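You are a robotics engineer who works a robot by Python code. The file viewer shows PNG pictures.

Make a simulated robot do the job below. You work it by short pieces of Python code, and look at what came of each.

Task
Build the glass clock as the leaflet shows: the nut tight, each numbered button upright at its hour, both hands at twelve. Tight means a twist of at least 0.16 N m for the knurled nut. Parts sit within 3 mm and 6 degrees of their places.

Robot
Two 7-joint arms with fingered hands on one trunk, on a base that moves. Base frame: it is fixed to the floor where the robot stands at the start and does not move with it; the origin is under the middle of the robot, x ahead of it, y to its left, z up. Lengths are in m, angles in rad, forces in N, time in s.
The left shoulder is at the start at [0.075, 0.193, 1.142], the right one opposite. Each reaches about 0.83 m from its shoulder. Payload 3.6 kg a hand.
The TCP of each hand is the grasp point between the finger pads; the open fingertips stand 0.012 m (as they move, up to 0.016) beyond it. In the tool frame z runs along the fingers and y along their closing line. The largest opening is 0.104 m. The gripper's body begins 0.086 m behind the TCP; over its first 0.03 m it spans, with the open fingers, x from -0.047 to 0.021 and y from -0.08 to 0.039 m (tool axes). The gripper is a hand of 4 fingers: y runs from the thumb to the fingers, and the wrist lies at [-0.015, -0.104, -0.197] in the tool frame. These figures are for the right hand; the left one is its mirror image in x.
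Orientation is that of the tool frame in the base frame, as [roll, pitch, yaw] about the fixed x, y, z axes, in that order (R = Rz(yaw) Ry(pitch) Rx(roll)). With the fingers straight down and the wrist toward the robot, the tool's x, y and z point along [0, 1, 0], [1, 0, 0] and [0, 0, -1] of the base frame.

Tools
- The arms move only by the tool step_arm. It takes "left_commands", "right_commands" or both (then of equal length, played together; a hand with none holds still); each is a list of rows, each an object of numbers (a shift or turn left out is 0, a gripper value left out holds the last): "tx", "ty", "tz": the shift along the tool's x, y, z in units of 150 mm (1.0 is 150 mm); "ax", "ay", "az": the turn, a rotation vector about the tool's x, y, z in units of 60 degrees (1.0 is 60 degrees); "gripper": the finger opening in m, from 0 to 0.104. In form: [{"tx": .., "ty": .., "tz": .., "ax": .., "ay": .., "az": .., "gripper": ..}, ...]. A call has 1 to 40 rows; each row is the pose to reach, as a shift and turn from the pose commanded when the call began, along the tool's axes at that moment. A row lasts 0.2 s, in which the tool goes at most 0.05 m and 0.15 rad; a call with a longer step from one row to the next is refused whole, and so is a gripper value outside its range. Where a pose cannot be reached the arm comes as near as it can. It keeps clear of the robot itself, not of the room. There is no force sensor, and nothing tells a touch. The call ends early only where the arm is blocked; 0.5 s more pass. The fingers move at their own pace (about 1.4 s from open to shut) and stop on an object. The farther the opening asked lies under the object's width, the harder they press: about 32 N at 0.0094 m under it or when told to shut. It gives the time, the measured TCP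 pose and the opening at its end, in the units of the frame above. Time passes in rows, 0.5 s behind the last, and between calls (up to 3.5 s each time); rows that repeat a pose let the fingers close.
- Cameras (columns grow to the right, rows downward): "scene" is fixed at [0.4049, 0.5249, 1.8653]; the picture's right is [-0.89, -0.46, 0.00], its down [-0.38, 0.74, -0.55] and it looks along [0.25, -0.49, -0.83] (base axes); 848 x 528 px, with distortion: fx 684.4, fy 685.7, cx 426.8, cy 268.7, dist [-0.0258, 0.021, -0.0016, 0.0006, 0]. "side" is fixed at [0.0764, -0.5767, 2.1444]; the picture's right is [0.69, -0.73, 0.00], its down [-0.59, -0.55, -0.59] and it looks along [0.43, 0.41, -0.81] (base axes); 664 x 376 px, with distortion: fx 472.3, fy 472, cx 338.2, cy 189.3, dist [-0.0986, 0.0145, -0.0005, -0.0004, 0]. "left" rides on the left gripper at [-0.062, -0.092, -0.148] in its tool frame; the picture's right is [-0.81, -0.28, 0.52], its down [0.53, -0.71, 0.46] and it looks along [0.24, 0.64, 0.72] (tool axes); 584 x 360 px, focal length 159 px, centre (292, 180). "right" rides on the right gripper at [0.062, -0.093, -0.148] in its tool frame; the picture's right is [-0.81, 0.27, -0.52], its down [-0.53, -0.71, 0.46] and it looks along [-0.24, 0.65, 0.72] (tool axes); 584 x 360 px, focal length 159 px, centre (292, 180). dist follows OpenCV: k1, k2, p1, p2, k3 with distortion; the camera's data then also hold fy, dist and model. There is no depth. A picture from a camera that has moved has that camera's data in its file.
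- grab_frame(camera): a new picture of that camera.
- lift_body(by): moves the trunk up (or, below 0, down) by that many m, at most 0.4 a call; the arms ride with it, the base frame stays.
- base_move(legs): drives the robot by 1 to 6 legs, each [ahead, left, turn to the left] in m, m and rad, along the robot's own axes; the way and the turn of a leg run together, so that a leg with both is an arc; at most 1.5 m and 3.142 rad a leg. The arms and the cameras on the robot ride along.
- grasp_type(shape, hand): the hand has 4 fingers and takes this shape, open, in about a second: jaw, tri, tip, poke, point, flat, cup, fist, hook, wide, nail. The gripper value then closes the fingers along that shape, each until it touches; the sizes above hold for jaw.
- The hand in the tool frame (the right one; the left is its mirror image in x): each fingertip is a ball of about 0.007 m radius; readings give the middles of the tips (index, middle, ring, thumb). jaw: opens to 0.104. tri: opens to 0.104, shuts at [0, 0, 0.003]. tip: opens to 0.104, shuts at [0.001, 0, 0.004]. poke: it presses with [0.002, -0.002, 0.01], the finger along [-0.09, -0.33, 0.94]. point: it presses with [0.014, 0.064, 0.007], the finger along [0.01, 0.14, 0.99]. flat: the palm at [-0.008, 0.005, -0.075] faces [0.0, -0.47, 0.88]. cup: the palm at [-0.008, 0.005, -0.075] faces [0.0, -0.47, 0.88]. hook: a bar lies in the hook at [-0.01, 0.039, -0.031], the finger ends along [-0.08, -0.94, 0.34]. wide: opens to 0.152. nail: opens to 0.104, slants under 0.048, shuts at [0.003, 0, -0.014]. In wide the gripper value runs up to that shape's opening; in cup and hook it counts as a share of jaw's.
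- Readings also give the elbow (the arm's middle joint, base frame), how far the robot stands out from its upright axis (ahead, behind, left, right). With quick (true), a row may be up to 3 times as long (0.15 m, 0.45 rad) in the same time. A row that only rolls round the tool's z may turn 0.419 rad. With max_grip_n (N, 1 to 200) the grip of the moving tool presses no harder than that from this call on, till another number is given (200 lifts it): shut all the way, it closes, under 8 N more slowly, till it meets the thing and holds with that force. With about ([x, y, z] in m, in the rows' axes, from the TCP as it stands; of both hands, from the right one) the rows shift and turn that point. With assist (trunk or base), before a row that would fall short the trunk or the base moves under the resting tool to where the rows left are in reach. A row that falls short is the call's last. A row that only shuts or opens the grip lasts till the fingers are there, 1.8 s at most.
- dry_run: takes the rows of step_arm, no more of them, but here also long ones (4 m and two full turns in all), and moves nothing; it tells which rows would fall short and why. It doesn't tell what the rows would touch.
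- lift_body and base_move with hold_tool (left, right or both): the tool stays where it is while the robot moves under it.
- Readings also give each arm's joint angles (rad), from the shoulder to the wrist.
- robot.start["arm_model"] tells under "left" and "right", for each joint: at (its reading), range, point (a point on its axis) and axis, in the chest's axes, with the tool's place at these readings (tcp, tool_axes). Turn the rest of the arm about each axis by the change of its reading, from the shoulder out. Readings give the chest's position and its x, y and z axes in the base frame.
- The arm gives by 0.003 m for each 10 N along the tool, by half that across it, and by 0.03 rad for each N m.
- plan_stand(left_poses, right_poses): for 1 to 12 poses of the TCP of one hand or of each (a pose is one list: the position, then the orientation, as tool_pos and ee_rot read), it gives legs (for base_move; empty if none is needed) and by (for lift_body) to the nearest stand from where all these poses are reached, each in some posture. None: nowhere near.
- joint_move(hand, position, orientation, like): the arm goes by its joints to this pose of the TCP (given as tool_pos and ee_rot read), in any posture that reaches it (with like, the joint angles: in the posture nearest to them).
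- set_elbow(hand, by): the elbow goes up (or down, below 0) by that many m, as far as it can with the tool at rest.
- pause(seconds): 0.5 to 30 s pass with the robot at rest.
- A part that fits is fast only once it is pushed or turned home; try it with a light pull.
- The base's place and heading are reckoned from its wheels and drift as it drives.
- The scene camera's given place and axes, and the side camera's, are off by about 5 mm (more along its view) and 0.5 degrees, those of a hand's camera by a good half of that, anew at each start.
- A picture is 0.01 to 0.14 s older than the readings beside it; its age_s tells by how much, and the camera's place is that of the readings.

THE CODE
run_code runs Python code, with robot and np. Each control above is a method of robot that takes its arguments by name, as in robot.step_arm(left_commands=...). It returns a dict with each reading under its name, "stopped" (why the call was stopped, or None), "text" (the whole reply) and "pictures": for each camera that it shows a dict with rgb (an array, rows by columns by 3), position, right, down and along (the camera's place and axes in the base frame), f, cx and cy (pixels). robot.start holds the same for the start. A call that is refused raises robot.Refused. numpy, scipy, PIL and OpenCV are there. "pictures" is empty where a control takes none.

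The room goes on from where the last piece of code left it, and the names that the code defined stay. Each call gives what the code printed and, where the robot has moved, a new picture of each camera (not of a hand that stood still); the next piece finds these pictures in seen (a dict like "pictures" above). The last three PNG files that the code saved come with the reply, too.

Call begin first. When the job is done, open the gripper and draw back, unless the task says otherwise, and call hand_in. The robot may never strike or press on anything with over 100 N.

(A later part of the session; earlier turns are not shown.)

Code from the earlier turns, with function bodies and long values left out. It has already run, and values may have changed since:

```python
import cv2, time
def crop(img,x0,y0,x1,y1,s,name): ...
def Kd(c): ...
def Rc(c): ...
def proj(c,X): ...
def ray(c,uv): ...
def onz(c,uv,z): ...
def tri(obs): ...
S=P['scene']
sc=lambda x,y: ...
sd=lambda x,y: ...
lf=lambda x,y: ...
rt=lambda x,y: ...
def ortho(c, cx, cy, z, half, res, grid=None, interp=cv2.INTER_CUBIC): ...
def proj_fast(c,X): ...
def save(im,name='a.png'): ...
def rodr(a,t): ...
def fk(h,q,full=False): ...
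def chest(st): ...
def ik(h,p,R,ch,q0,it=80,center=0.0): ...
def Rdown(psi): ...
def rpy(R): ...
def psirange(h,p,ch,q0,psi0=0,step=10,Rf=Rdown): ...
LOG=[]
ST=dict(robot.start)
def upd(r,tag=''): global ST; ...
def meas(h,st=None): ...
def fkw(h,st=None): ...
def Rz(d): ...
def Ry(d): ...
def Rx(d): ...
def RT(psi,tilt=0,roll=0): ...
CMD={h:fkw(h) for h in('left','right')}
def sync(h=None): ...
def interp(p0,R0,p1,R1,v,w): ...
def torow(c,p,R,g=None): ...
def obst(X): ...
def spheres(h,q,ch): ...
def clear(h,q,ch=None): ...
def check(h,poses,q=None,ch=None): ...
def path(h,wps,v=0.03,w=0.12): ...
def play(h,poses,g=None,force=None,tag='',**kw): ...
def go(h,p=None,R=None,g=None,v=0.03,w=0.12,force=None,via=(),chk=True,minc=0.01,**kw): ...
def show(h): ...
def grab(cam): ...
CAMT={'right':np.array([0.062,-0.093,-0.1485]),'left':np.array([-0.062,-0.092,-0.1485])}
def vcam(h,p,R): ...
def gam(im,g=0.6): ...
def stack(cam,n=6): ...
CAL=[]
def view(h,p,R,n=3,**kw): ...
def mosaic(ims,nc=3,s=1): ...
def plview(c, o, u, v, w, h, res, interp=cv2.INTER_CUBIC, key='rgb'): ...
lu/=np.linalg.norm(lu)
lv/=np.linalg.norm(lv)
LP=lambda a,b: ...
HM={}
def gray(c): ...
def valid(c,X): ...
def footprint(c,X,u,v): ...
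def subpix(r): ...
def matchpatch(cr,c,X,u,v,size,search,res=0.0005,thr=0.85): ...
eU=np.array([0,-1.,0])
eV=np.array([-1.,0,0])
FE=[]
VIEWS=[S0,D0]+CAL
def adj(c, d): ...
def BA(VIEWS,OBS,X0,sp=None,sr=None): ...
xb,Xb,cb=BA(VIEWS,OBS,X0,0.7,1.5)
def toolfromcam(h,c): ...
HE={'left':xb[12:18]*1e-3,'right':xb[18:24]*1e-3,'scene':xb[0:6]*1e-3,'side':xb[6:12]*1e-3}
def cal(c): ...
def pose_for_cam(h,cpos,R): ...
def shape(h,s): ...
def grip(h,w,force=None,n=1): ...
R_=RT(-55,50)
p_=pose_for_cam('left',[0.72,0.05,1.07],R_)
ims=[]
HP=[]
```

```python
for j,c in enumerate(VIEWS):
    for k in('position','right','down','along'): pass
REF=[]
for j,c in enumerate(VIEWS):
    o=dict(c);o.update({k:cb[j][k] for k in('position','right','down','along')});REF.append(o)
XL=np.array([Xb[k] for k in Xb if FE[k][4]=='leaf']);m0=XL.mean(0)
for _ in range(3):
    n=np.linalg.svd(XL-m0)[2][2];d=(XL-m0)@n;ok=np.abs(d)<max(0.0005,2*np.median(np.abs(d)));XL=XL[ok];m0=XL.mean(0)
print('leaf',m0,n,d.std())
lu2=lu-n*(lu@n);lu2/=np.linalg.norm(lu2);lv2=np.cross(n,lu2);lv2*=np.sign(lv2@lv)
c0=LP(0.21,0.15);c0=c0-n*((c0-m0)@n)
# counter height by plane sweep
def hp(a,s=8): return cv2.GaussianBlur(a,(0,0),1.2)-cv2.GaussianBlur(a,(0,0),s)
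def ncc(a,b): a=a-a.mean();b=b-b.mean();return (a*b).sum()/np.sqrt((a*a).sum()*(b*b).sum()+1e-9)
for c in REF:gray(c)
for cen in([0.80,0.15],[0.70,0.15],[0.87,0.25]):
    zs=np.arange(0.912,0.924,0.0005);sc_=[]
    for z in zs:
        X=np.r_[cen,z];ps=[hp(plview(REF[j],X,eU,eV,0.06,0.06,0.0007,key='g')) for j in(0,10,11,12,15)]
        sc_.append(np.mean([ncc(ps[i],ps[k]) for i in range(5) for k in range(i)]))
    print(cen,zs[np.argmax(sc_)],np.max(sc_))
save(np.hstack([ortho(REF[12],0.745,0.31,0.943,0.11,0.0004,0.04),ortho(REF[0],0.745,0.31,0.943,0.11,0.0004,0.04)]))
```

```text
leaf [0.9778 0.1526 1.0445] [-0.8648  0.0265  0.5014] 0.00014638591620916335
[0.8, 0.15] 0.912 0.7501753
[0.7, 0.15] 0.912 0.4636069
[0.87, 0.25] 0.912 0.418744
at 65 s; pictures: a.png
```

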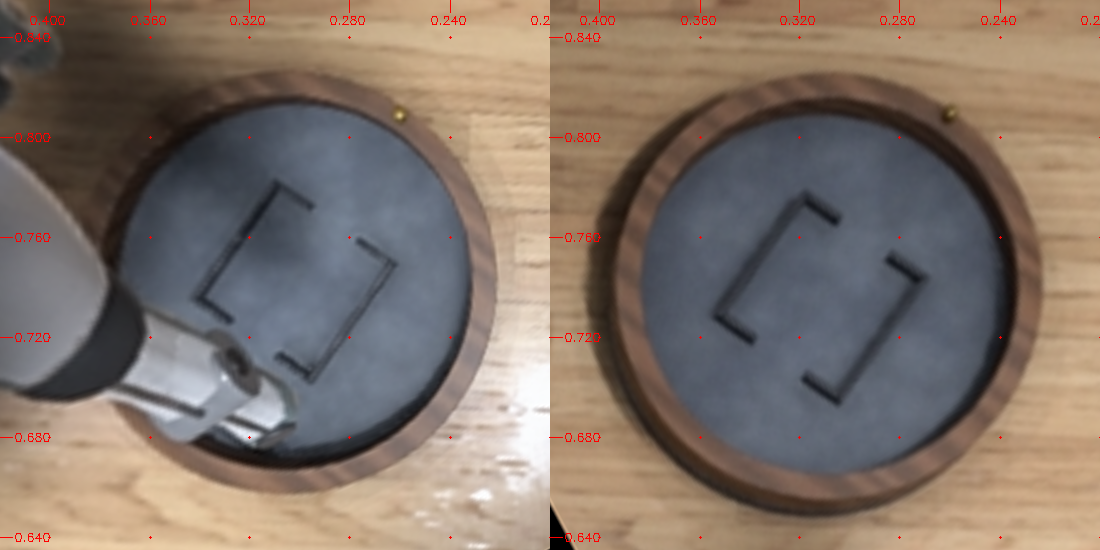

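```python
for cen in([0.80,0.15],[0.70,0.15],[0.87,0.25]):
    zs=np.arange(0.900,0.918,0.0005);sc_=[]
    for z in zs:
        X=np.r_[cen,z];ps=[hp(plview(REF[j],X,eU,eV,0.06,0.06,0.0007,key='g')) for j in(0,10,11,12,15)]
        sc_.append(np.mean([ncc(ps[i],ps[k]) for i in range(5) for k in range(i)]))
    print(cen,zs[np.argmax(sc_)],np.max(sc_))
shape('right','tip');go('right',[0.72,-0.30,1.10],RT(-10,0),g=0.03)
n1=len(CAL)
def viewcam(h,cpos,R,n=3,**kw):
    return view(h,pose_for_cam(h,cpos,R),R,n,**kw)
for cpos,R in [([0.72,0.09,1.02],RT(-50,45)),([0.69,0.03,1.05],RT(25,40)),([0.65,0.12,1.03],RT(55,40)),([0.72,0.20,1.08],RT(30,10))]:
    try: viewcam('left',cpos,R,via=[(CMD['left'][0]+[0,0,0.02],None)]);show('left')
    except RuntimeError as e: print(cpos,e)
save(mosaic([c['rgb'][:,250:] for c in CAL[n1:]],4,1))
```

```text
[0.8, 0.15] 0.9099999999999989 0.76643
[0.7, 0.15] 0.909499999999999 0.49649462
[0.87, 0.25] 0.9084999999999991 0.43456817
left cmd [ 0.8768 -0.0004  0.98  ] fk [0.8746 0.0014 0.9801] meas [ 0.8752 -0.0004  0.98  ] rotErr(deg) [ 0.03 -0.05 -0.24] w 0.0001 q [1.15, 0.543, -1.269, 1.508, -0.133, -0.031, 1.122]
left cmd [0.8142 0.1563 0.9954] fk [0.8116 0.1568 0.9947] meas [0.8124 0.1573 0.9956] rotErr(deg) [-0.24  0.11 -0.12] w 0.0001 q [0.738, 0.354, -0.983, 1.988, -0.742, -1.632, 1.244]
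left cmd [0.6944 0.2915 0.9754] fk [0.6936 0.2895 0.9756] meas [0.6944 0.2895 0.9754] rotErr(deg) [-0.02  0.22 -0.04] w 0.0001 q [0.25, 0.232, -0.597, 2.175, -1.204, -1.737, 1.154]
left cmd [0.7898 0.3119 0.9497] fk [0.7885 0.3121 0.9502] meas [0.7893 0.3113 0.9503] rotErr(deg) [0.04 0.15 0.15] w 0.0001 q [0.485, 0.321, -0.187, 2.066, -0.182, -1.583, 0.7]
at 76 s; pictures: scene, right, left, side, a.png
```

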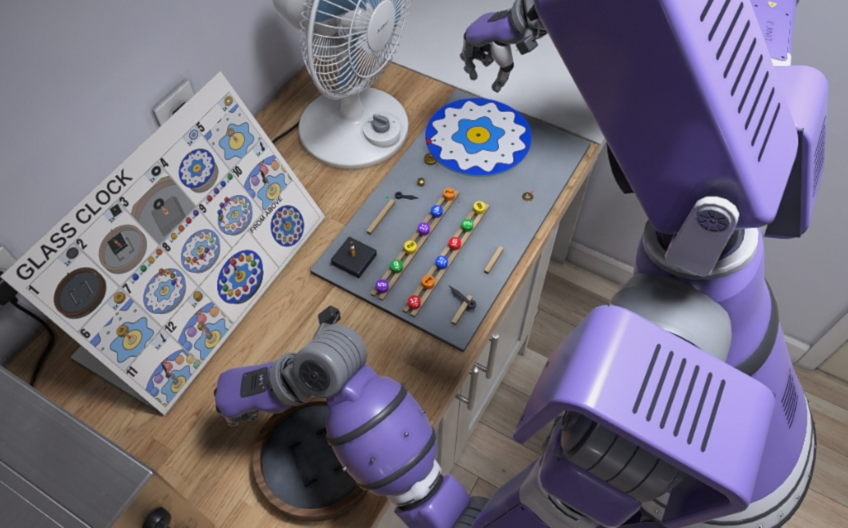

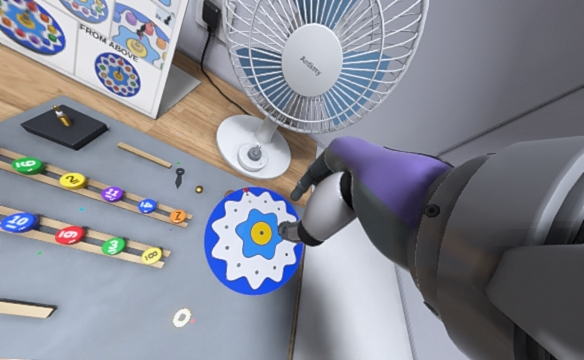

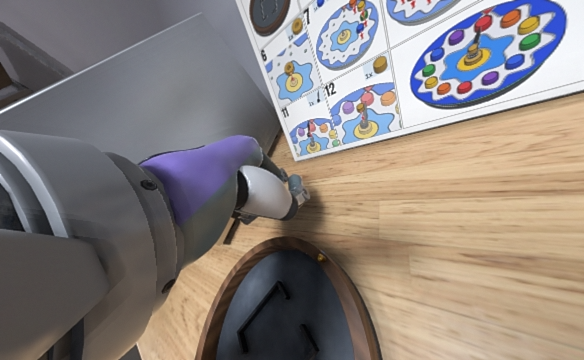

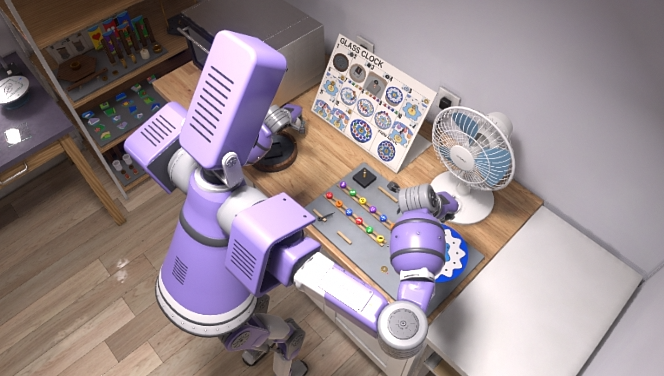

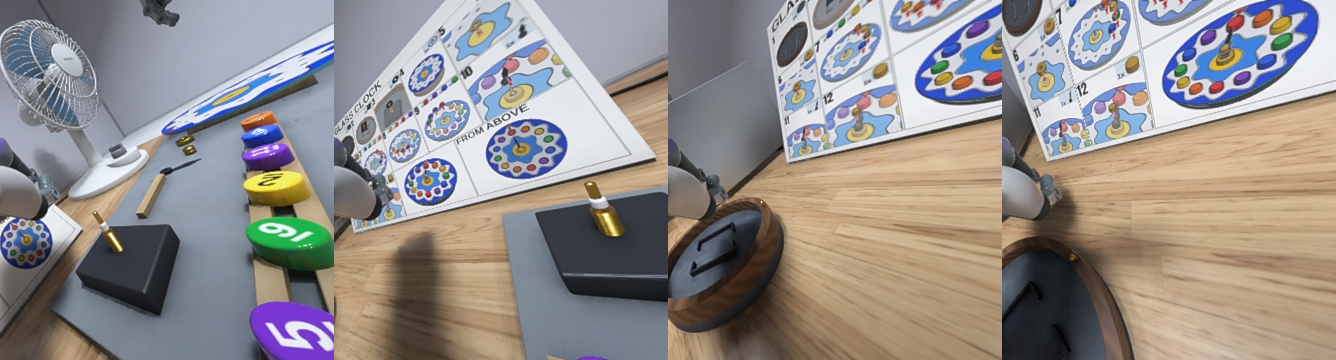

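```python
for c in CAL[n1:]:
    s=c['st'];X,rr,nm=spheres('left',s['left_joint angles'],chest(s))
    print('elbow',s['left_elbow'],[(n,x[:2].round(2).tolist(),round(x[2]-r,3)) for x,r,n in zip(X,rr,nm) if x[2]-r<0.97])
go('left',CMD['left'][0]+[0,0,0.12],None,chk=False)
r=upd(robot.set_elbow(hand='left',by=0.15));show('left');print(ST['left_elbow'])
go('left',[0.78,0.10,1.12],RT(0,0))
c=stack('scene',3);cs=cal(c)
ims=[ortho(cs,0.72,0.31,0.94,0.14,0.0007,0.04)]+[ortho(cal(x),0.72,0.31,0.94,0.14,0.0007,0.04) for x in CAL[n1+1:n1+4]]
save(mosaic(ims,4))
```

```text
elbow [0.5573, 0.3809, 1.099] []
elbow [0.4824, 0.3304, 1.0066] [('fore', [0.55, 0.21], np.float64(0.969)), ('fore', [0.52, 0.27], np.float64(0.966)), ('fore', [0.48, 0.33], np.float64(0.953))]
elbow [0.3501, 0.2971, 0.9613] [('fore', [0.46, 0.21], np.float64(0.937)), ('fore', [0.4, 0.26], np.float64(0.928)), ('fore', [0.35, 0.3], np.float64(0.909))]
elbow [0.4242, 0.3399, 0.9873] [('fore', [0.48, 0.32], np.float64(0.961)), ('fore', [0.42, 0.34], np.float64(0.931))]
left cmd [0.7898 0.3119 1.0697] fk [0.7898 0.3104 1.068 ] meas [0.7906 0.3103 1.0697] rotErr(deg) [0.15 0.08 0.21] w 0.0001 q [1.227, 0.953, -0.92, 2.183, 0.497, -1.789, 1.374]
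[0.5073, 0.4843, 1.1707]
at 81 s; pictures: scene, left, side, a.png
```

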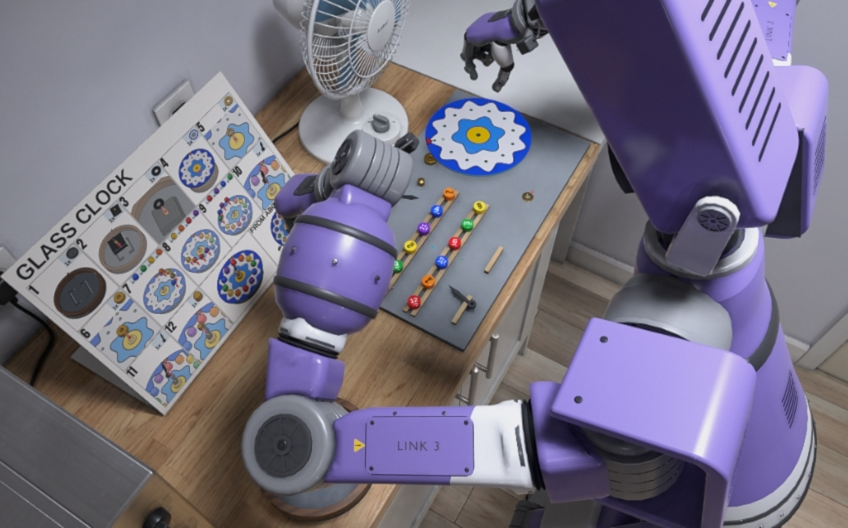

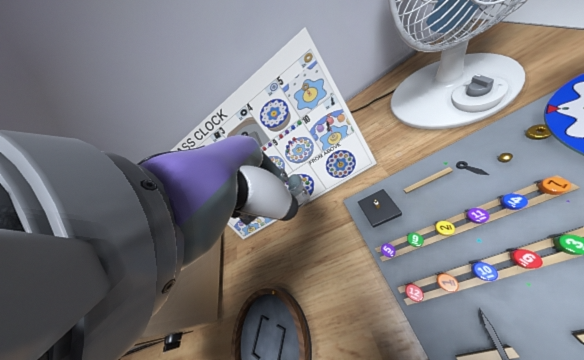

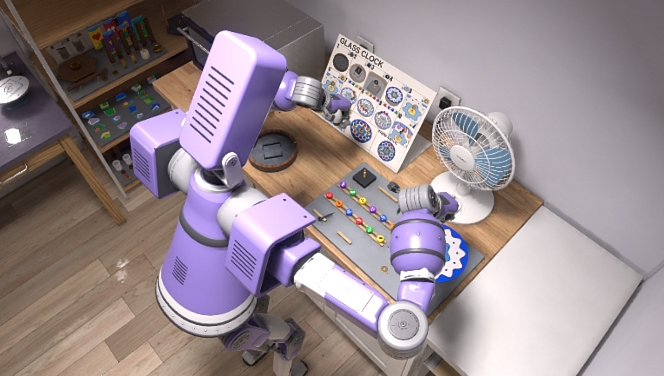

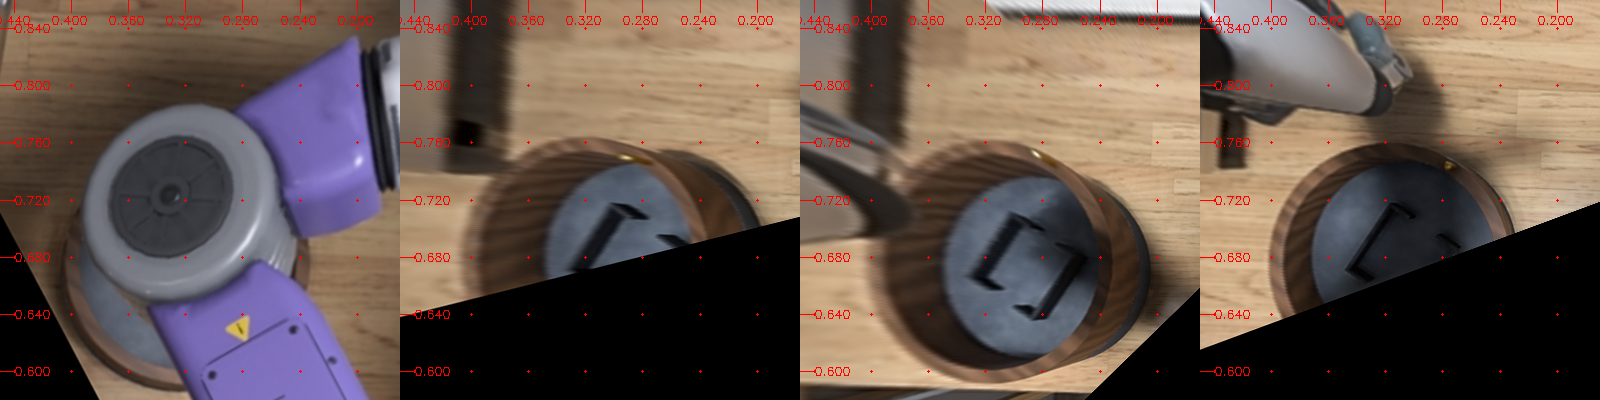

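```python
CASE=np.array([0.675,0.317]);CASETOP=[0.945]
_obst0=obst
def obst(X):
    X=np.atleast_2d(X);out=_obst0(X)
    def box(lo,hi):
        d=np.maximum(np.maximum(np.array(lo)-X,X-np.array(hi)),0);return np.linalg.norm(d,axis=1)
    out['case']=np.hypot(np.maximum(np.linalg.norm(X[:,:2]-CASE,axis=1)-0.1,0),np.maximum(X[:,2]-CASETOP[0],0))
    out['mat']=box([0.57,-0.43,0.9],[0.85,0.06,0.948])
    return out
go('left',[0.70,0.46,1.24],RT(25,10),via=[([0.72,0.3,1.2],None)])
c=stack('scene',3);cs=cal(c);cl=stack('left',3)
save(np.hstack([ortho(cs,0.69,0.31,0.94,0.14,0.0005,0.04),ortho(cal(cl),0.69,0.31,0.94,0.14,0.0005,0.04)]))
d=np.abs(cv2.GaussianBlur(c['rgb'].astype(np.float32)/c['rgb'][150:330,310:520].mean()-S['rgb'].astype(np.float32)/S['rgb'][150:330,310:520].mean(),(0,0),1)).max(2)
save(np.clip(d*500,0,255).astype(np.uint8),'b.png')
```

```text
at 84 s; pictures: scene, left, side, a.png, b.png
```

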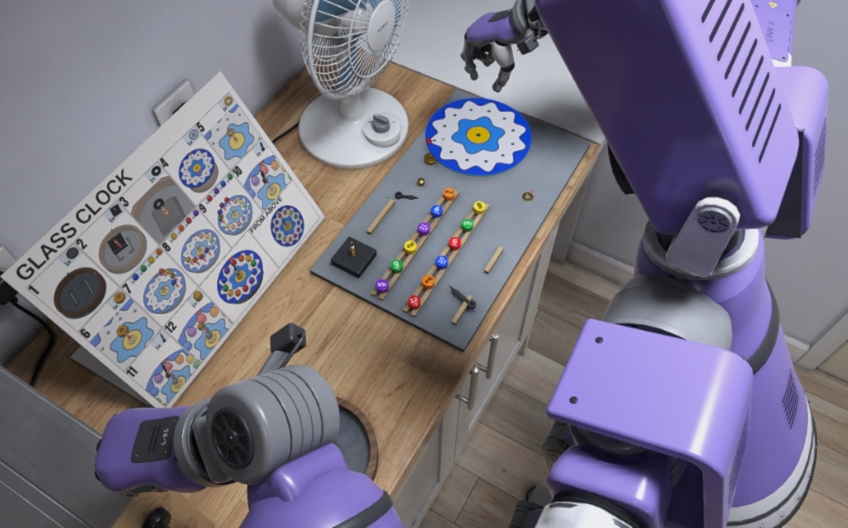

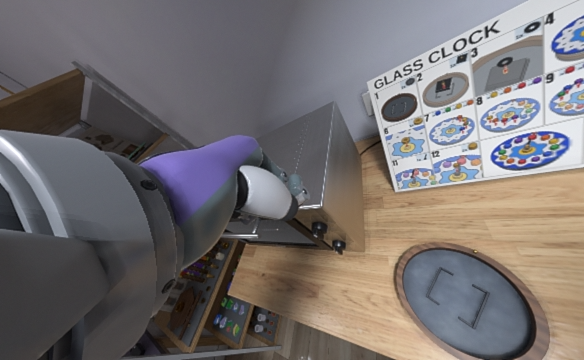

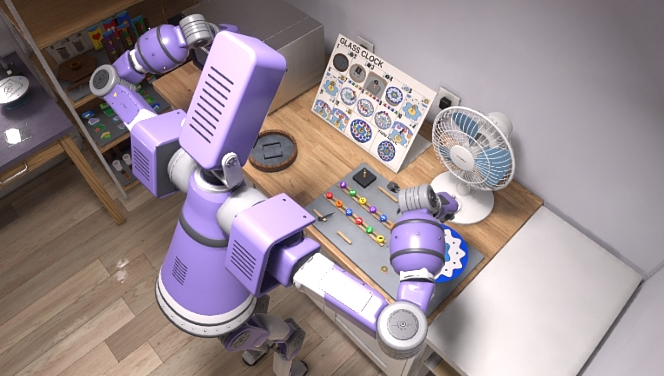

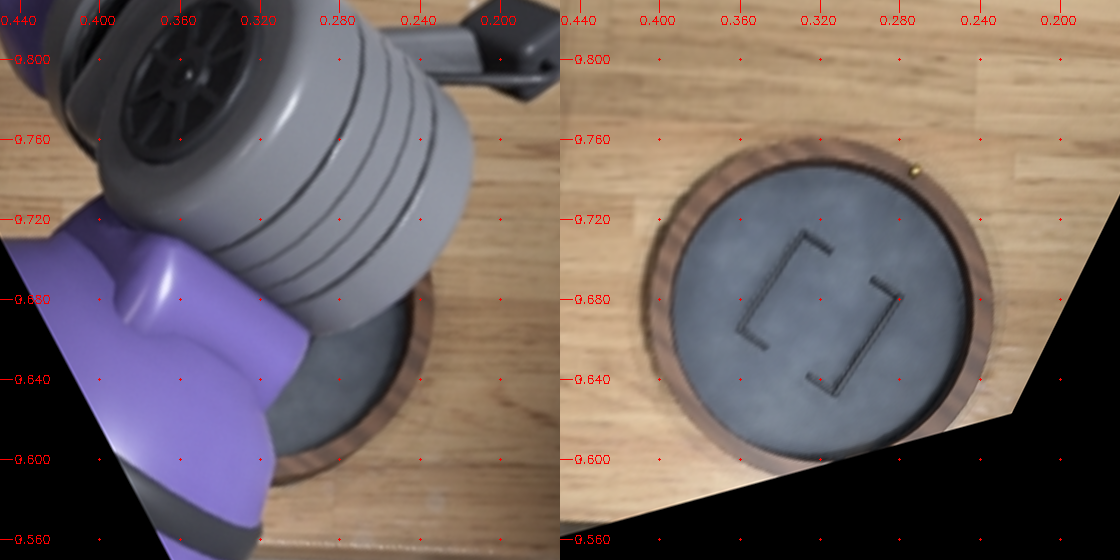

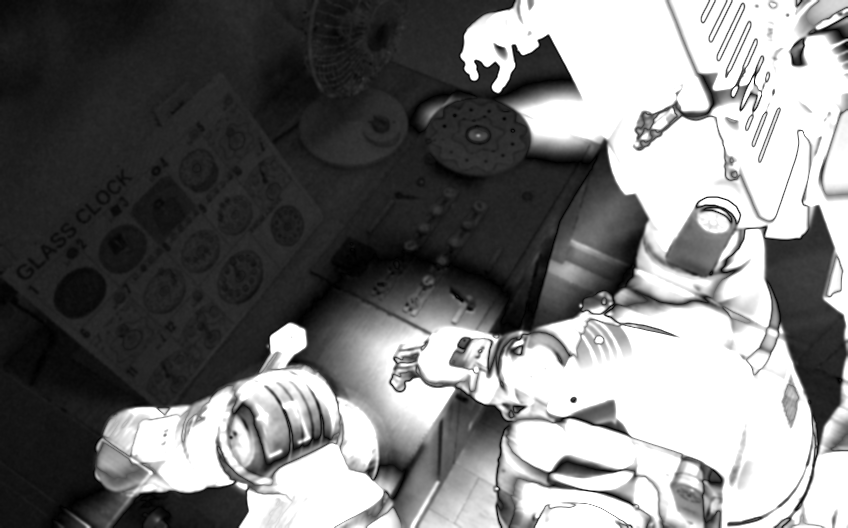

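```python
CASE=np.array([0.676,0.319])
ZC=0.9095
def mktex(name,o,u,v,w,h,res,views,maskf=None,hpass=None):
    nw=int(round(w/res));nh=int(round(h/res))
    a=(np.arange(nw)-(nw-1)/2)*res;b=(np.arange(nh)-(nh-1)/2)*res
    X=(np.array(o)+a[None,:,None]*u+b[:,None,None]*v).reshape(-1,3);n=np.cross(u,v)
    L=[];W=[]
    for c in views:
        g=np.log(gray(c)+20);uv=proj_fast(c,X).reshape(nh,nw,2).astype(np.float32)
        im=cv2.remap(g,uv[...,0],uv[...,1],cv2.INTER_CUBIC);ok=valid(c,X)
        if maskf is not None: ok&=maskf(c,X)
        ok=ok.reshape(nh,nw).astype(np.float32)
        if ok.sum()<100: continue
        gu=np.gradient(uv,axis=1);gv=np.gradient(uv,axis=0)
        det=np.abs(gu[...,0]*gv[...,1]-gu[...,1]*gv[...,0]);fro=(gu**2).sum(2)+(gv**2).sum(2)
        smin=np.sqrt(np.maximum((fro-np.sqrt(np.maximum(fro**2-4*det**2,0)))/2,1e-12))
        s=0.02/res;lowp=cv2.GaussianBlur(im*ok,(0,0),s)/(cv2.GaussianBlur(ok,(0,0),s)+1e-4)
        wt=np.clip(cv2.distanceTransform((ok>0).astype(np.uint8),cv2.DIST_L2,3)*res/0.015,0,1)**2*np.minimum(smin/res*1e-3,1.3)**3
        L.append(np.where(ok>0,im-lowp,0));W.append(np.nan_to_num(wt))
    L=np.array(L,np.float32);W=np.array(W,np.float32)
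    med=np.nanmedian(np.where(W>1e-4,L,np.nan),0);med=np.nan_to_num(med)
    for i in range(len(L)):
        e=cv2.GaussianBlur(np.abs(cv2.GaussianBlur(L[i]-med,(0,0),0.002/res)),(0,0),0.004/res);W[i]*=1/(1+(e/0.05)**4)
    T=(L*W).sum(0)/(W.sum(0)+1e-9);M=W.sum(0)>1e-3
    return dict(name=name,o=np.array(o,float),u=u,v=v,res=res,T=np.exp(T).astype(np.float32),M=M.astype(np.float32))
def blocked(c,X,cen,r,ztop):
    p=np.array(c['position']);bad=np.zeros(len(X),bool)
    for z in np.linspace(X[:,2].min(),ztop,5):
        Y=X+(p-X)*((z-X[:,2])/(p[2]-X[:,2]))[:,None];bad|=np.linalg.norm(Y[:,:2]-cen,axis=1)<r
    return bad
import warnings;warnings.filterwarnings('ignore')
TEX={}
TEX['leaf']=mktex('leaf',c0,lu2,lv2,0.41,0.29,0.0005,REF)
def mcount(c,X):
    cen=c.get('case',np.array([0.745,0.309]))
    return ~blocked(c,X,cen,0.097,0.947)&(X[:,1]>0.085)&(X[:,1]<0.44)&(X[:,0]<0.90)&(X[:,0]>0.57)
TEX['counter']=mktex('counter',[0.735,0.265,ZC],eU,eV,0.36,0.34,0.0005,[REF[j] for j in(0,7,8,10,11,12,15)],mcount)
DC0=Xb[[k for k in Xb if FE[k][4]=='dial'][0]].copy();DC0[2]=0.9471
TEX['dial']=mktex('dial',DC0,eU,eV,0.2,0.2,0.0004,[REF[j] for j in(0,2,3,4,5,9,16,17)],lambda c,X:np.linalg.norm(X-DC0,axis=1)<0.094)
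def t8(t,k=100): return np.clip(128+np.log(t['T'])*k,0,255).astype(np.uint8)*(t['M']>0)
save(np.hstack([cv2.resize(t8(TEX['leaf']),(566,400)),cv2.resize(t8(TEX['counter'],500),(424,400)),cv2.resize(t8(TEX['dial']),(400,400))]).astype(np.uint8))
def render(c,t,ss=2):
    H,W=c['rgb'].shape[:2];key=(c['name'],ss)
    if key not in RAYS:
        jj,ii=np.meshgrid((np.arange(W*ss)+0.5)/ss-0.5,(np.arange(H*ss)+0.5)/ss-0.5);K,d=Kd(c)
        n=cv2.undistortPoints(np.c_[jj.ravel(),ii.ravel()].reshape(-1,1,2),K,d).reshape(-1,2);RAYS[key]=np.c_[n,np.ones(len(n))].astype(np.float32)
    n=np.cross(t['u'],t['v']);A=(Rc(c)@np.c_[t['u'],t['v'],n]).astype(np.float32);v=RAYS[key]@A
    o=(np.array(c['position'])-t['o'])@np.c_[t['u'],t['v'],n];s=-o[2]/v[:,2]
    nh,nw=t['T'].shape
    mx=np.where(s>0,(o[0]+s*v[:,0])/t['res']+(nw-1)/2,-10).clip(-10,3000).reshape(H*ss,W*ss).astype(np.float32);my=np.where(s>0,(o[1]+s*v[:,1])/t['res']+(nh-1)/2,-10).clip(-10,3000).reshape(H*ss,W*ss).astype(np.float32)
    im=cv2.remap(t['T'],mx,my,cv2.INTER_LINEAR,borderValue=1);M=cv2.remap(t['M'],mx,my,cv2.INTER_NEAREST)
    return cv2.resize(im,(W,H),interpolation=cv2.INTER_AREA),cv2.resize(M,(W,H),interpolation=cv2.INTER_AREA)>0.99
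RAYS={}
def onplane(c,uv,o,n):
    v=ray(c,uv);p=np.array(c['position']);return p+v*(((o-p)@n)/(v@n))[:,None]
def corr(c,t,srch,hw=8,step=9,thr=0.8):
    im,M=render(c,t)
    if c['name'] in HM: M=M&~HM[c['name']]
    M=cv2.erode(M.astype(np.uint8),np.ones((2*hw+1,2*hw+1),np.uint8),borderValue=0)>0
    if not M.any(): return []
    f=lambda a:cv2.GaussianBlur(a,(0,0),0.8)-cv2.GaussianBlur(a,(0,0),5)
    A=f(np.log(im));B=f(np.log(gray(c)+20));H,W=A.shape;out=[];b=hw+srch
    ii,jj=np.nonzero(M[b:H-b:step,b:W-b:step]);ii=ii*step+b;jj=jj*step+b
    if len(ii)>260: k=np.random.RandomState(0).choice(len(ii),260,replace=False);ii=ii[k];jj=jj[k]
    for i,j in zip(ii,jj):
        a=A[i-hw:i+hw+1,j-hw:j+hw+1]
        if a.std()<0.004: continue
        r=cv2.matchTemplate(B[i-b:i+b+1,j-b:j+b+1],a,cv2.TM_CCOEFF_NORMED)
        y,x=np.unravel_index(r.argmax(),r.shape)
        if r[y,x]<thr or y in(0,2*srch) or x in(0,2*srch): continue
        g=np.array([r[y,x+1]-r[y,x-1],r[y+1,x]-r[y-1,x]])/2
        hxy=(r[y+1,x+1]-r[y+1,x-1]-r[y-1,x+1]+r[y-1,x-1])/4
        Hh=-np.array([[r[y,x+1]-2*r[y,x]+r[y,x-1],hxy],[hxy,r[y+1,x]-2*r[y,x]+r[y-1,x]]])
        ev,V=np.linalg.eigh(Hh)
        if ev[0]<2e-3: continue
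        d=np.linalg.solve(Hh,g)
        if np.abs(d).max()>1.5: continue
        Wt=(V*np.sqrt(np.maximum(ev-0.15*ev[1],0.02*ev[1])/(1.03-r[y,x]))).T*3.0
        out.append((np.array([j,i],float),np.array([j+x-srch+d[0],i+y-srch+d[1]]),Wt))
    if not out: return []
    X=onplane(c,[o[0] for o in out],t['o'],np.cross(t['u'],t['v']))
    return [(x,o[1],o[2]) for x,o in zip(X,out)]
def locate(c0_,texs,srch=(7,3,2),sp=0.003,sr=0.008,verbose=True):
    gray(c0_);c=dict(c0_);d=np.zeros(6);pr=np.array([sp]*3+[sr]*3);cnt={}
    for s in srch:
        C=[]
        for t in texs:
            k=corr(c,t,s);cnt[t['name']]=len(k);C+=k
        if len(C)<6: 
            if verbose:print('locate: few',cnt)
            c['ok']=False;return c
        X=np.array([k[0] for k in C]);uv=np.array([k[1] for k in C]);Wt=np.array([k[2] for k in C])
        base={k:v for k,v in c0_.items() if k in('position','right','down','along','f','fy','cx','cy','dist')}
        f=lambda d:np.einsum('nij,nj->ni',Wt,proj_fast(adj(base,d),X)-uv)
        for it in range(10):
            e=f(d);J=np.stack([(f(d+np.eye(6)[k]*1e-5)-e)/1e-5 for k in range(6)],-1)
            en=np.linalg.norm(e,axis=1);sg=max(0.5,np.median(en)*1.2);w=1/(1+(en/sg)**2)
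            Hs=np.einsum('n,nij,nik->jk',w,J,J)/3+np.diag(1/pr**2);d=d-np.linalg.solve(Hs,np.einsum('n,nij,ni->j',w,J,e)/3+d/pr**2)
        c=adj(c0_,d)
    c['ok']=True;c['d']=d;c['cov']=np.linalg.inv(Hs)
    if verbose:print(c['name'],cnt,'d(mm,mrad)',(d*1e3).round(1),'sd',(np.sqrt(np.diag(c['cov']))*1e3).round(2),'res',np.median(en).round(2))
    return c
t0=time.time()
LOC=[locate(cal(c),TEX.values()) for c in CAL[n1:]+[cl]];print(time.time()-t0)
```

```text
left {'leaf': 63, 'counter': 0, 'dial': 0} d(mm,mrad) [-0.5 -2.   0.   0.1  0.8  1.7] sd [1.23 1.21 1.07 6.37 5.41 4.54] res 0.46
left {'leaf': 245, 'counter': 71, 'dial': 0} d(mm,mrad) [ 0.1  1.1 -0.5  0.2  2.2 -0.7] sd [0.25 0.19 0.12 0.57 0.86 0.55] res 0.59
left {'leaf': 248, 'counter': 113, 'dial': 0} d(mm,mrad) [-2.1  0.3  0.8 -0.6  8.6 -0.6] sd [0.14 0.14 0.16 0.39 0.63 0.55] res 0.86
left {'leaf': 250, 'counter': 168, 'dial': 0} d(mm,mrad) [ 1.  -2.  -0.2  0.  -0.9  1.6] sd [0.15 0.21 0.15 0.82 0.65 0.63] res 0.69
left {'leaf': 260, 'counter': 85, 'dial': 0} d(mm,mrad) [ 2.5 -0.3  0.4  1.7 -0.2  0.4] sd [0.37 0.61 0.51 0.85 1.11 0.92] res 0.41
9.125455856323242
at 84 s; pictures: a.png
```

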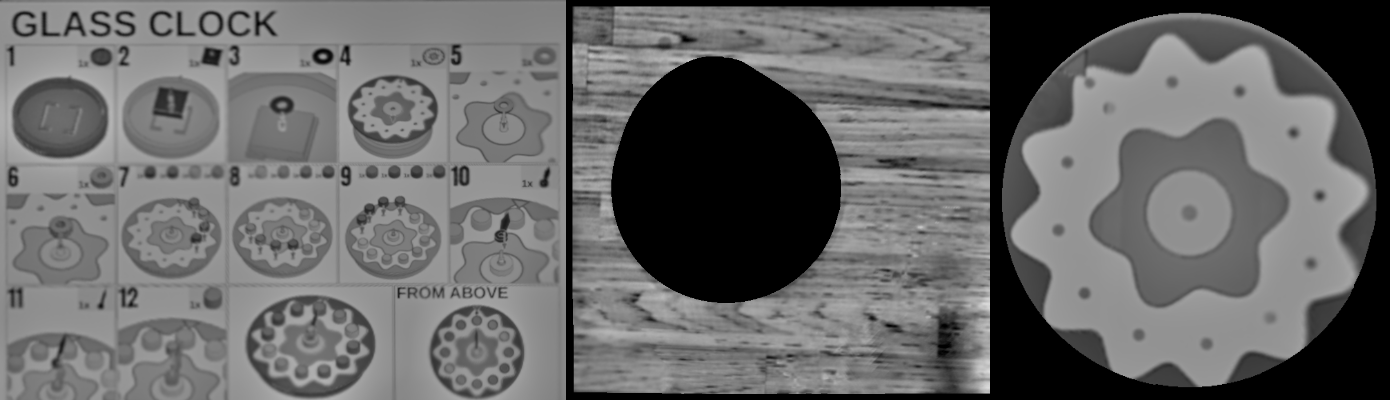

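```python
def circ(c,r,n=48,a0=0,a1=360,R=None):
    a=np.radians(np.linspace(a0,a1,n,endpoint=(a1-a0<360)));P_=np.c_[np.cos(a),np.sin(a),0*a];T=np.c_[-np.sin(a),np.cos(a),0*a]
    if R is not None:P_=P_@R.T;T=T@R.T
    return np.array(c)+r*P_,T
def seg(a,b,n=12,m=0.1):
    a=np.array(a,float);b=np.array(b,float);t=np.linspace(m,1-m,n)[:,None];return a+(b-a)*t,np.tile((b-a)/np.linalg.norm(b-a),(n,1))
def rgbf(c): return c['rgbf'] if 'rgbf' in c else c['rgb'].astype(np.float32)
def findedges(c,X,T,srch,feat=None,pol=0,minc=4):
    uv=proj_fast(c,X);t=proj_fast(c,X+1e-4*T)-uv;t/=np.linalg.norm(t,axis=1,keepdims=True)+1e-12;n=np.c_[-t[:,1],t[:,0]]
    s=np.arange(-srch-0.75,srch+0.76,0.25);im=rgbf(c) if feat is None else feat(rgbf(c)).astype(np.float32)
    acc=0
    for k in(-0.7,0,0.7):
        q=(uv[:,None]+s[None,:,None]*n[:,None]+k*t[:,None]).astype(np.float32);acc=acc+cv2.remap(im,q[...,0],q[...,1],cv2.INTER_CUBIC)/3
    if acc.ndim==2:acc=acc[...,None]
    g=acc[:,4:]-acc[:,:-4];s=s[2:-2]
    g=np.linalg.norm(g,axis=2) if not pol else np.maximum(pol*g.mean(2),0)
    k=(g*np.exp(-0.25*(s/srch)**2))[:,1:-1].argmax(1)+1;i=np.arange(len(k))
    a,b,d=g[i,k-1],g[i,k],g[i,k+1];den=a-2*b+d
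    off=s[k]+0.25*np.clip(0.5*(a-d)/np.where(den<-1e-6,den,-1e9),-1,1)
    ok=(b>minc)&(b>=0.97*np.maximum(a,d))&valid(c,X)
    if 'occ' in c:
        ii=np.clip(uv.round().astype(int),0,np.array(c['occ'].shape[::-1])-1);ok&=~c['occ'][ii[:,1],ii[:,0]]
    return uv+off[:,None]*n,n,ok,b
def fit(views,model,x0,free=None,srch=(3,2,1.5),prior=None,verbose=True,minc=4):
    x=np.array(x0,float);x00=x.copy();free=list(range(len(x))) if free is None else list(free)
    pr=np.full(len(x),0.02) if prior is None else np.array(prior,float)
    for s in srch:
        Dd=[]
        for c in views:
            Dd.append([findedges(c,cu[0],cu[1],s,*cu[2:4],minc=minc) for cu in model(x,c)])
        def f(x):
            return np.concatenate([(((proj_fast(c,cu[0])-d[0])*d[1]).sum(1))[d[2]] for c,dd in zip(views,Dd) for cu,d in zip(model(x,c),dd)])
        for it in range(5):
            e=f(x);J=np.stack([(f(x+np.eye(len(x))[k]*1e-5)-e)/1e-5 for k in free],1)
            sg=max(0.12,np.median(np.abs(e))*1.5);w=1/(1+(e/sg)**2)/max(sg,0.2)**2/2
            Hs=J.T@(J*w[:,None])+np.diag(1/pr[free]**2);x[free]-=np.linalg.solve(Hs,J.T@(e*w)+(x-x00)[free]/pr[free]**2)
    fit.sd=np.zeros(len(x));fit.sd[free]=np.sqrt(np.diag(np.linalg.inv(Hs)));fit.res=np.median(np.abs(e));fit.n=len(e)
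    if verbose:print('fit',x.round(5).tolist(),'sd(mm)',(fit.sd[free]*1e3).round(2),'res',fit.res.round(2),'n',len(e))
    return x
def overlay(c,curves,size=420,pad=8,g=0.7,box=None,col=(255,0,0),rad=1):
    uv=proj_fast(c,np.vstack([cu[0] for cu in curves])) if curves else None
    if box is None:
        H,W=c['rgb'].shape[:2];u2=np.clip(uv,0,[W,H]);lo=u2.min(0)-pad;hi=u2.max(0)+pad;m=(lo+hi)/2;w=(hi-lo).max()
    else: m=np.array(box[:2],float);w=box[2]
    s=size/w;M=np.array([[s,0,size/2-s*m[0]],[0,s,size/2-s*m[1]]])
    im=gam(np.clip(cv2.warpAffine(rgbf(c),M,(size,size),flags=cv2.INTER_CUBIC),0,255),g).copy()
    if uv is not None:
        for p in uv@M[:,:2].T+M[:,2]:
            if np.abs(p).max()<5000:cv2.circle(im,(int(round(p[0]*8)),int(round(p[1]*8))),int(rad*8),col,-1,cv2.LINE_AA,3)
    return im
def dialm(x,c): return [circ(x[:3],x[3],72,),circ(x[:3],x[4],36)]
DV=[REF[j] for j in(0,2,3,4,9,17)]
xd=fit(DV,dialm,[0.7331,-0.3228,0.9471,0.098,0.022])
def casem(x,c): return [circ(x[:3],x[3],72),circ(x[:3],x[4],72)]
xc=fit(LOC[1:],casem,[0.676,0.319,0.94,0.086,0.075],srch=(4,3,2,1.5))
def sideview(c,X,w,h,res,g=0.6,tick=0.005):
    d=np.array(X)-c['position'];d[2]=0;d/=np.linalg.norm(d);u=np.array([d[1],-d[0],0])
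    im=gam(np.clip(plview(c,X,u,[0,0,-1.],w,h,res,key='rgbf' if 'rgbf' in c else 'rgb'),0,255),g).copy();H,W=im.shape[:2]
    for z in np.arange(np.ceil((X[2]-h/2)/tick),np.floor((X[2]+h/2)/tick)+1)*tick:
        r=int(round((X[2]-z)/res+(H-1)/2));cv2.line(im,(0,r),(8,r),(255,0,0),1);cv2.putText(im,'%.0f'%(z*1000),(10,r+4),0,0.35,(255,0,0),1)
        cv2.line(im,(W//2-2,r),(W//2+2,r),(255,0,0),1)
    for a in np.arange(-10,11)*tick:
        cc=int(round(a/res+(W-1)/2));cv2.line(im,(cc,H-8),(cc,H),(255,0,0),1)
    return im
save(mosaic([overlay(c,casem(xc,c)) for c in LOC[2:]]+[overlay(c,dialm(xd,c)) for c in DV[1:4]],3))
save(np.hstack([sideview(c,[0.8035,0.008,0.945],0.05,0.07,0.00012) for c in(LOC[0],LOC[1],REF[15])]),'b.png')
```

```text
fit [0.73304, -0.32296, 0.9468, 0.09762, 0.02116] sd(mm) [0.04 0.04 0.09 0.05 0.04] res 0.09 n 571
fit [0.67643, 0.31762, 0.93971, 0.08551, 0.07575] sd(mm) [0.07 0.09 0.08 0.07 0.07] res 0.22 n 333
at 84 s; pictures: a.png, b.png
```

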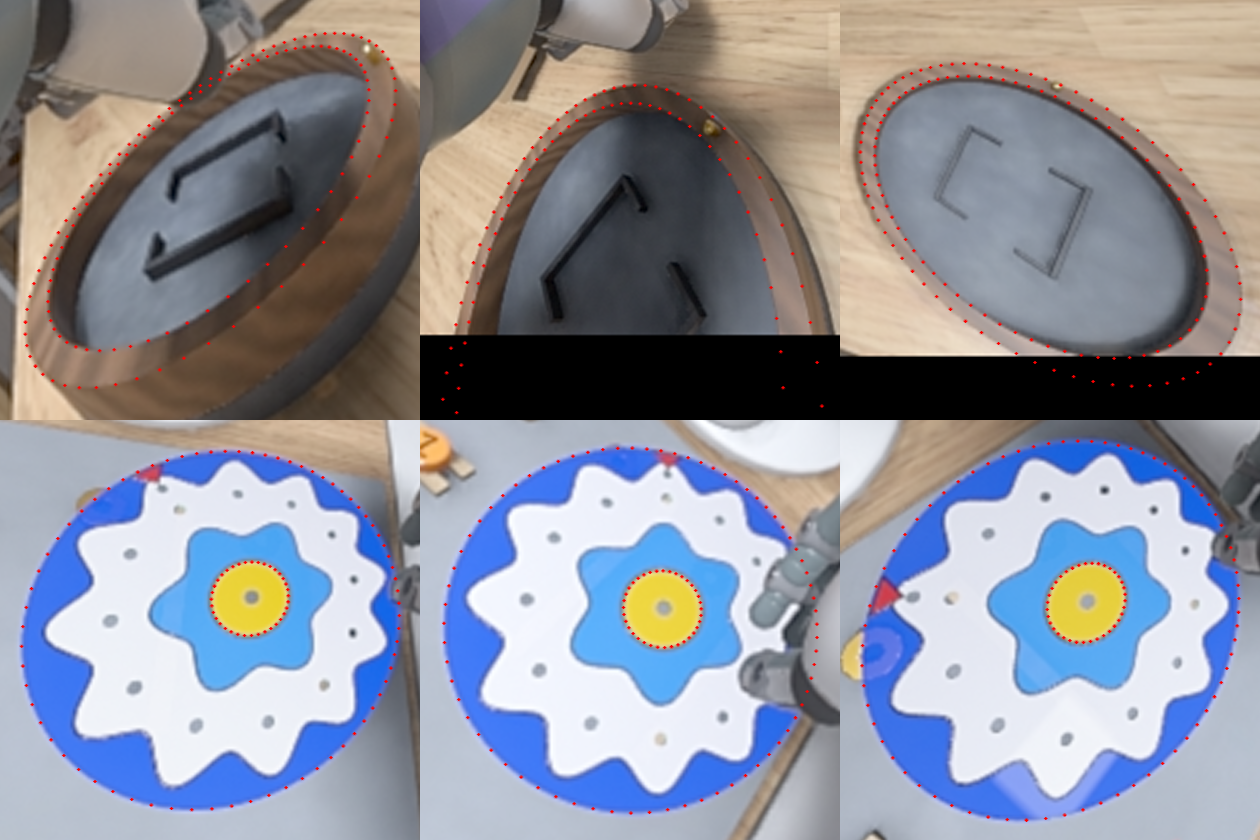

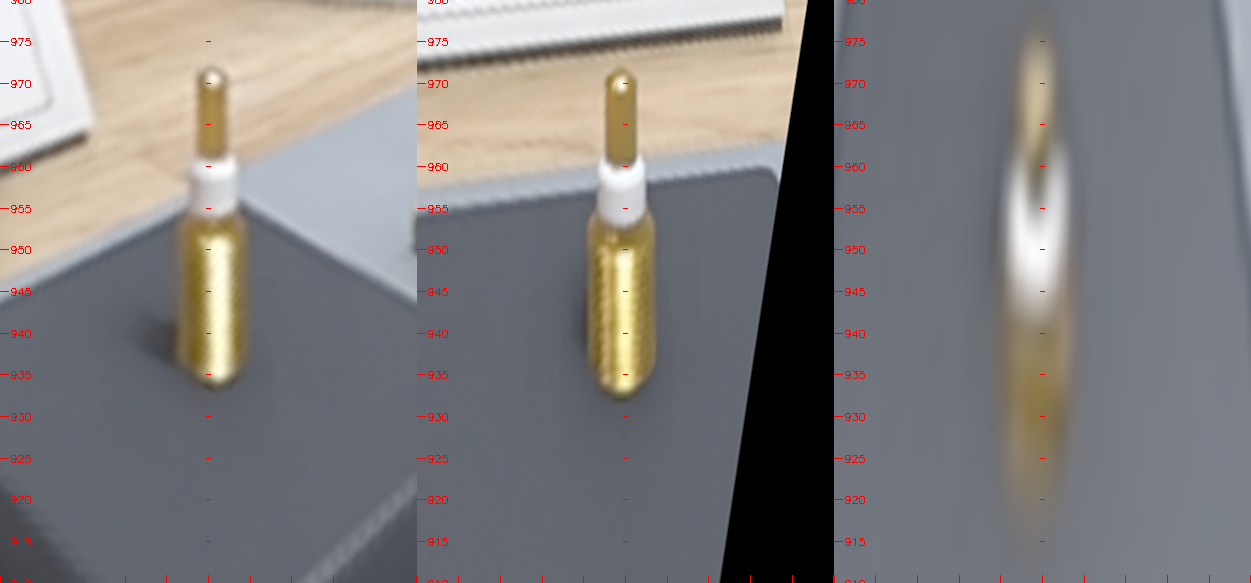

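```python
def e2(a): return np.array([np.cos(a),np.sin(a),0])
def sq(c,a,hx,hy,n=12,m=0.12):
    u=e2(a);v=e2(a+np.pi/2);c=np.array(c);K=[c+u*hx+v*hy,c-u*hx+v*hy,c-u*hx-v*hy,c+u*hx-v*hy]
    return [seg(K[i],K[(i+1)%4],n,m) for i in range(4)]
def boxm(x,c):
    # x: centre of top, yaw, hx, hy, height ; silhouette edges only
    top=sq(x[:3],x[3],x[4],x[5]);bot=sq(x[:3]-[0,0,x[6]],x[3],x[4],x[5]);out=[]
    for i in range(4):
        n=e2(x[3]+np.pi/2*(i+1));vis=(c['position']-top[i][0].mean(0))@n>0
        out.append(bot[i] if vis else top[i])
    return out
MV=[LOC[0],LOC[1],REF[0],REF[6],REF[15],REF[10],REF[16]]
xm=fit(MV,boxm,[0.8035,0.008,0.936,np.radians(-3),0.028,0.028,0.016],srch=(4,3,2,1.5),prior=[.01,.01,.01,.1,.01,.01,.01])
ims=[overlay(c,boxm(xm,c),300) for c in MV[:4]]
# brackets: floor circle
def floorm(x,c):
    d=xc[:3]-c['position'];a=np.degrees(np.arctan2(d[1],d[0]));return [circ([xc[0],xc[1],x[0]],xc[4],30,a-60,a+60)]
xf=fit([LOC[2],LOC[3]],floorm,[0.921],srch=(5,3,2))
ims+=[overlay(c,floorm(xf,c),300) for c in LOC[2:4]]
ims+=[cv2.resize(sideview(LOC[2],xc[:3]+0.0855*e2(np.radians(-95))-[0,0,0.012],0.05,0.05,0.00016),(300,300))]
ims+=[cv2.resize(sideview(LOC[2],xc[:3]+0.0805*e2(np.radians(-34)),0.03,0.03,0.0001),(300,300))]
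save(mosaic(ims,4))
def holes(x,c):
    out=[circ([x[0],x[1],x[2]],x[4],16)]
    for k in range(12):out.append(circ(x[:3]+x[5]*e2(x[3]-k*np.pi/6),x[6],10))
    out.append(circ(x[:3]+x[7]*e2(x[3]),x[8],10));return out
xh=fit(DV[1:4]+[REF[9]],holes,[*xd[:3],np.radians(37),0.0043,0.066,0.003,0.081,0.003],free=[0,1,3,4,5,6,7,8],srch=(2,1.5,1.2),prior=[.01,.01,.01,.1]+[.01]*5)
print(np.degrees(xh[3]),np.degrees(xm[3]))
save(np.hstack([overlay(REF[4],holes(xh,c),600),gam(ortho(LOC[4],xc[0],xc[1],0.926,0.045,0.00015,0.01))]),'b.png')
```

```text
fit [0.80204, 0.00879, 0.9373, -0.04431, 0.02756, 0.02769, 0.01392] sd(mm) [0.06 0.04 0.08 1.75 0.06 0.05 0.16] res 0.08 n 313
fit [0.92267] sd(mm) [0.11] res 0.11 n 28
fit [0.73315, -0.32293, 0.9468, 0.65438, 0.00393, 0.06604, 0.00283, 0.08194, 0.00243] sd(mm) [0.04 0.03 0.54 0.06 0.04 0.03 0.13 0.09] res 0.11 n 503
37.49300964968566 -2.5384904177662655
at 84 s; pictures: a.png, b.png
```

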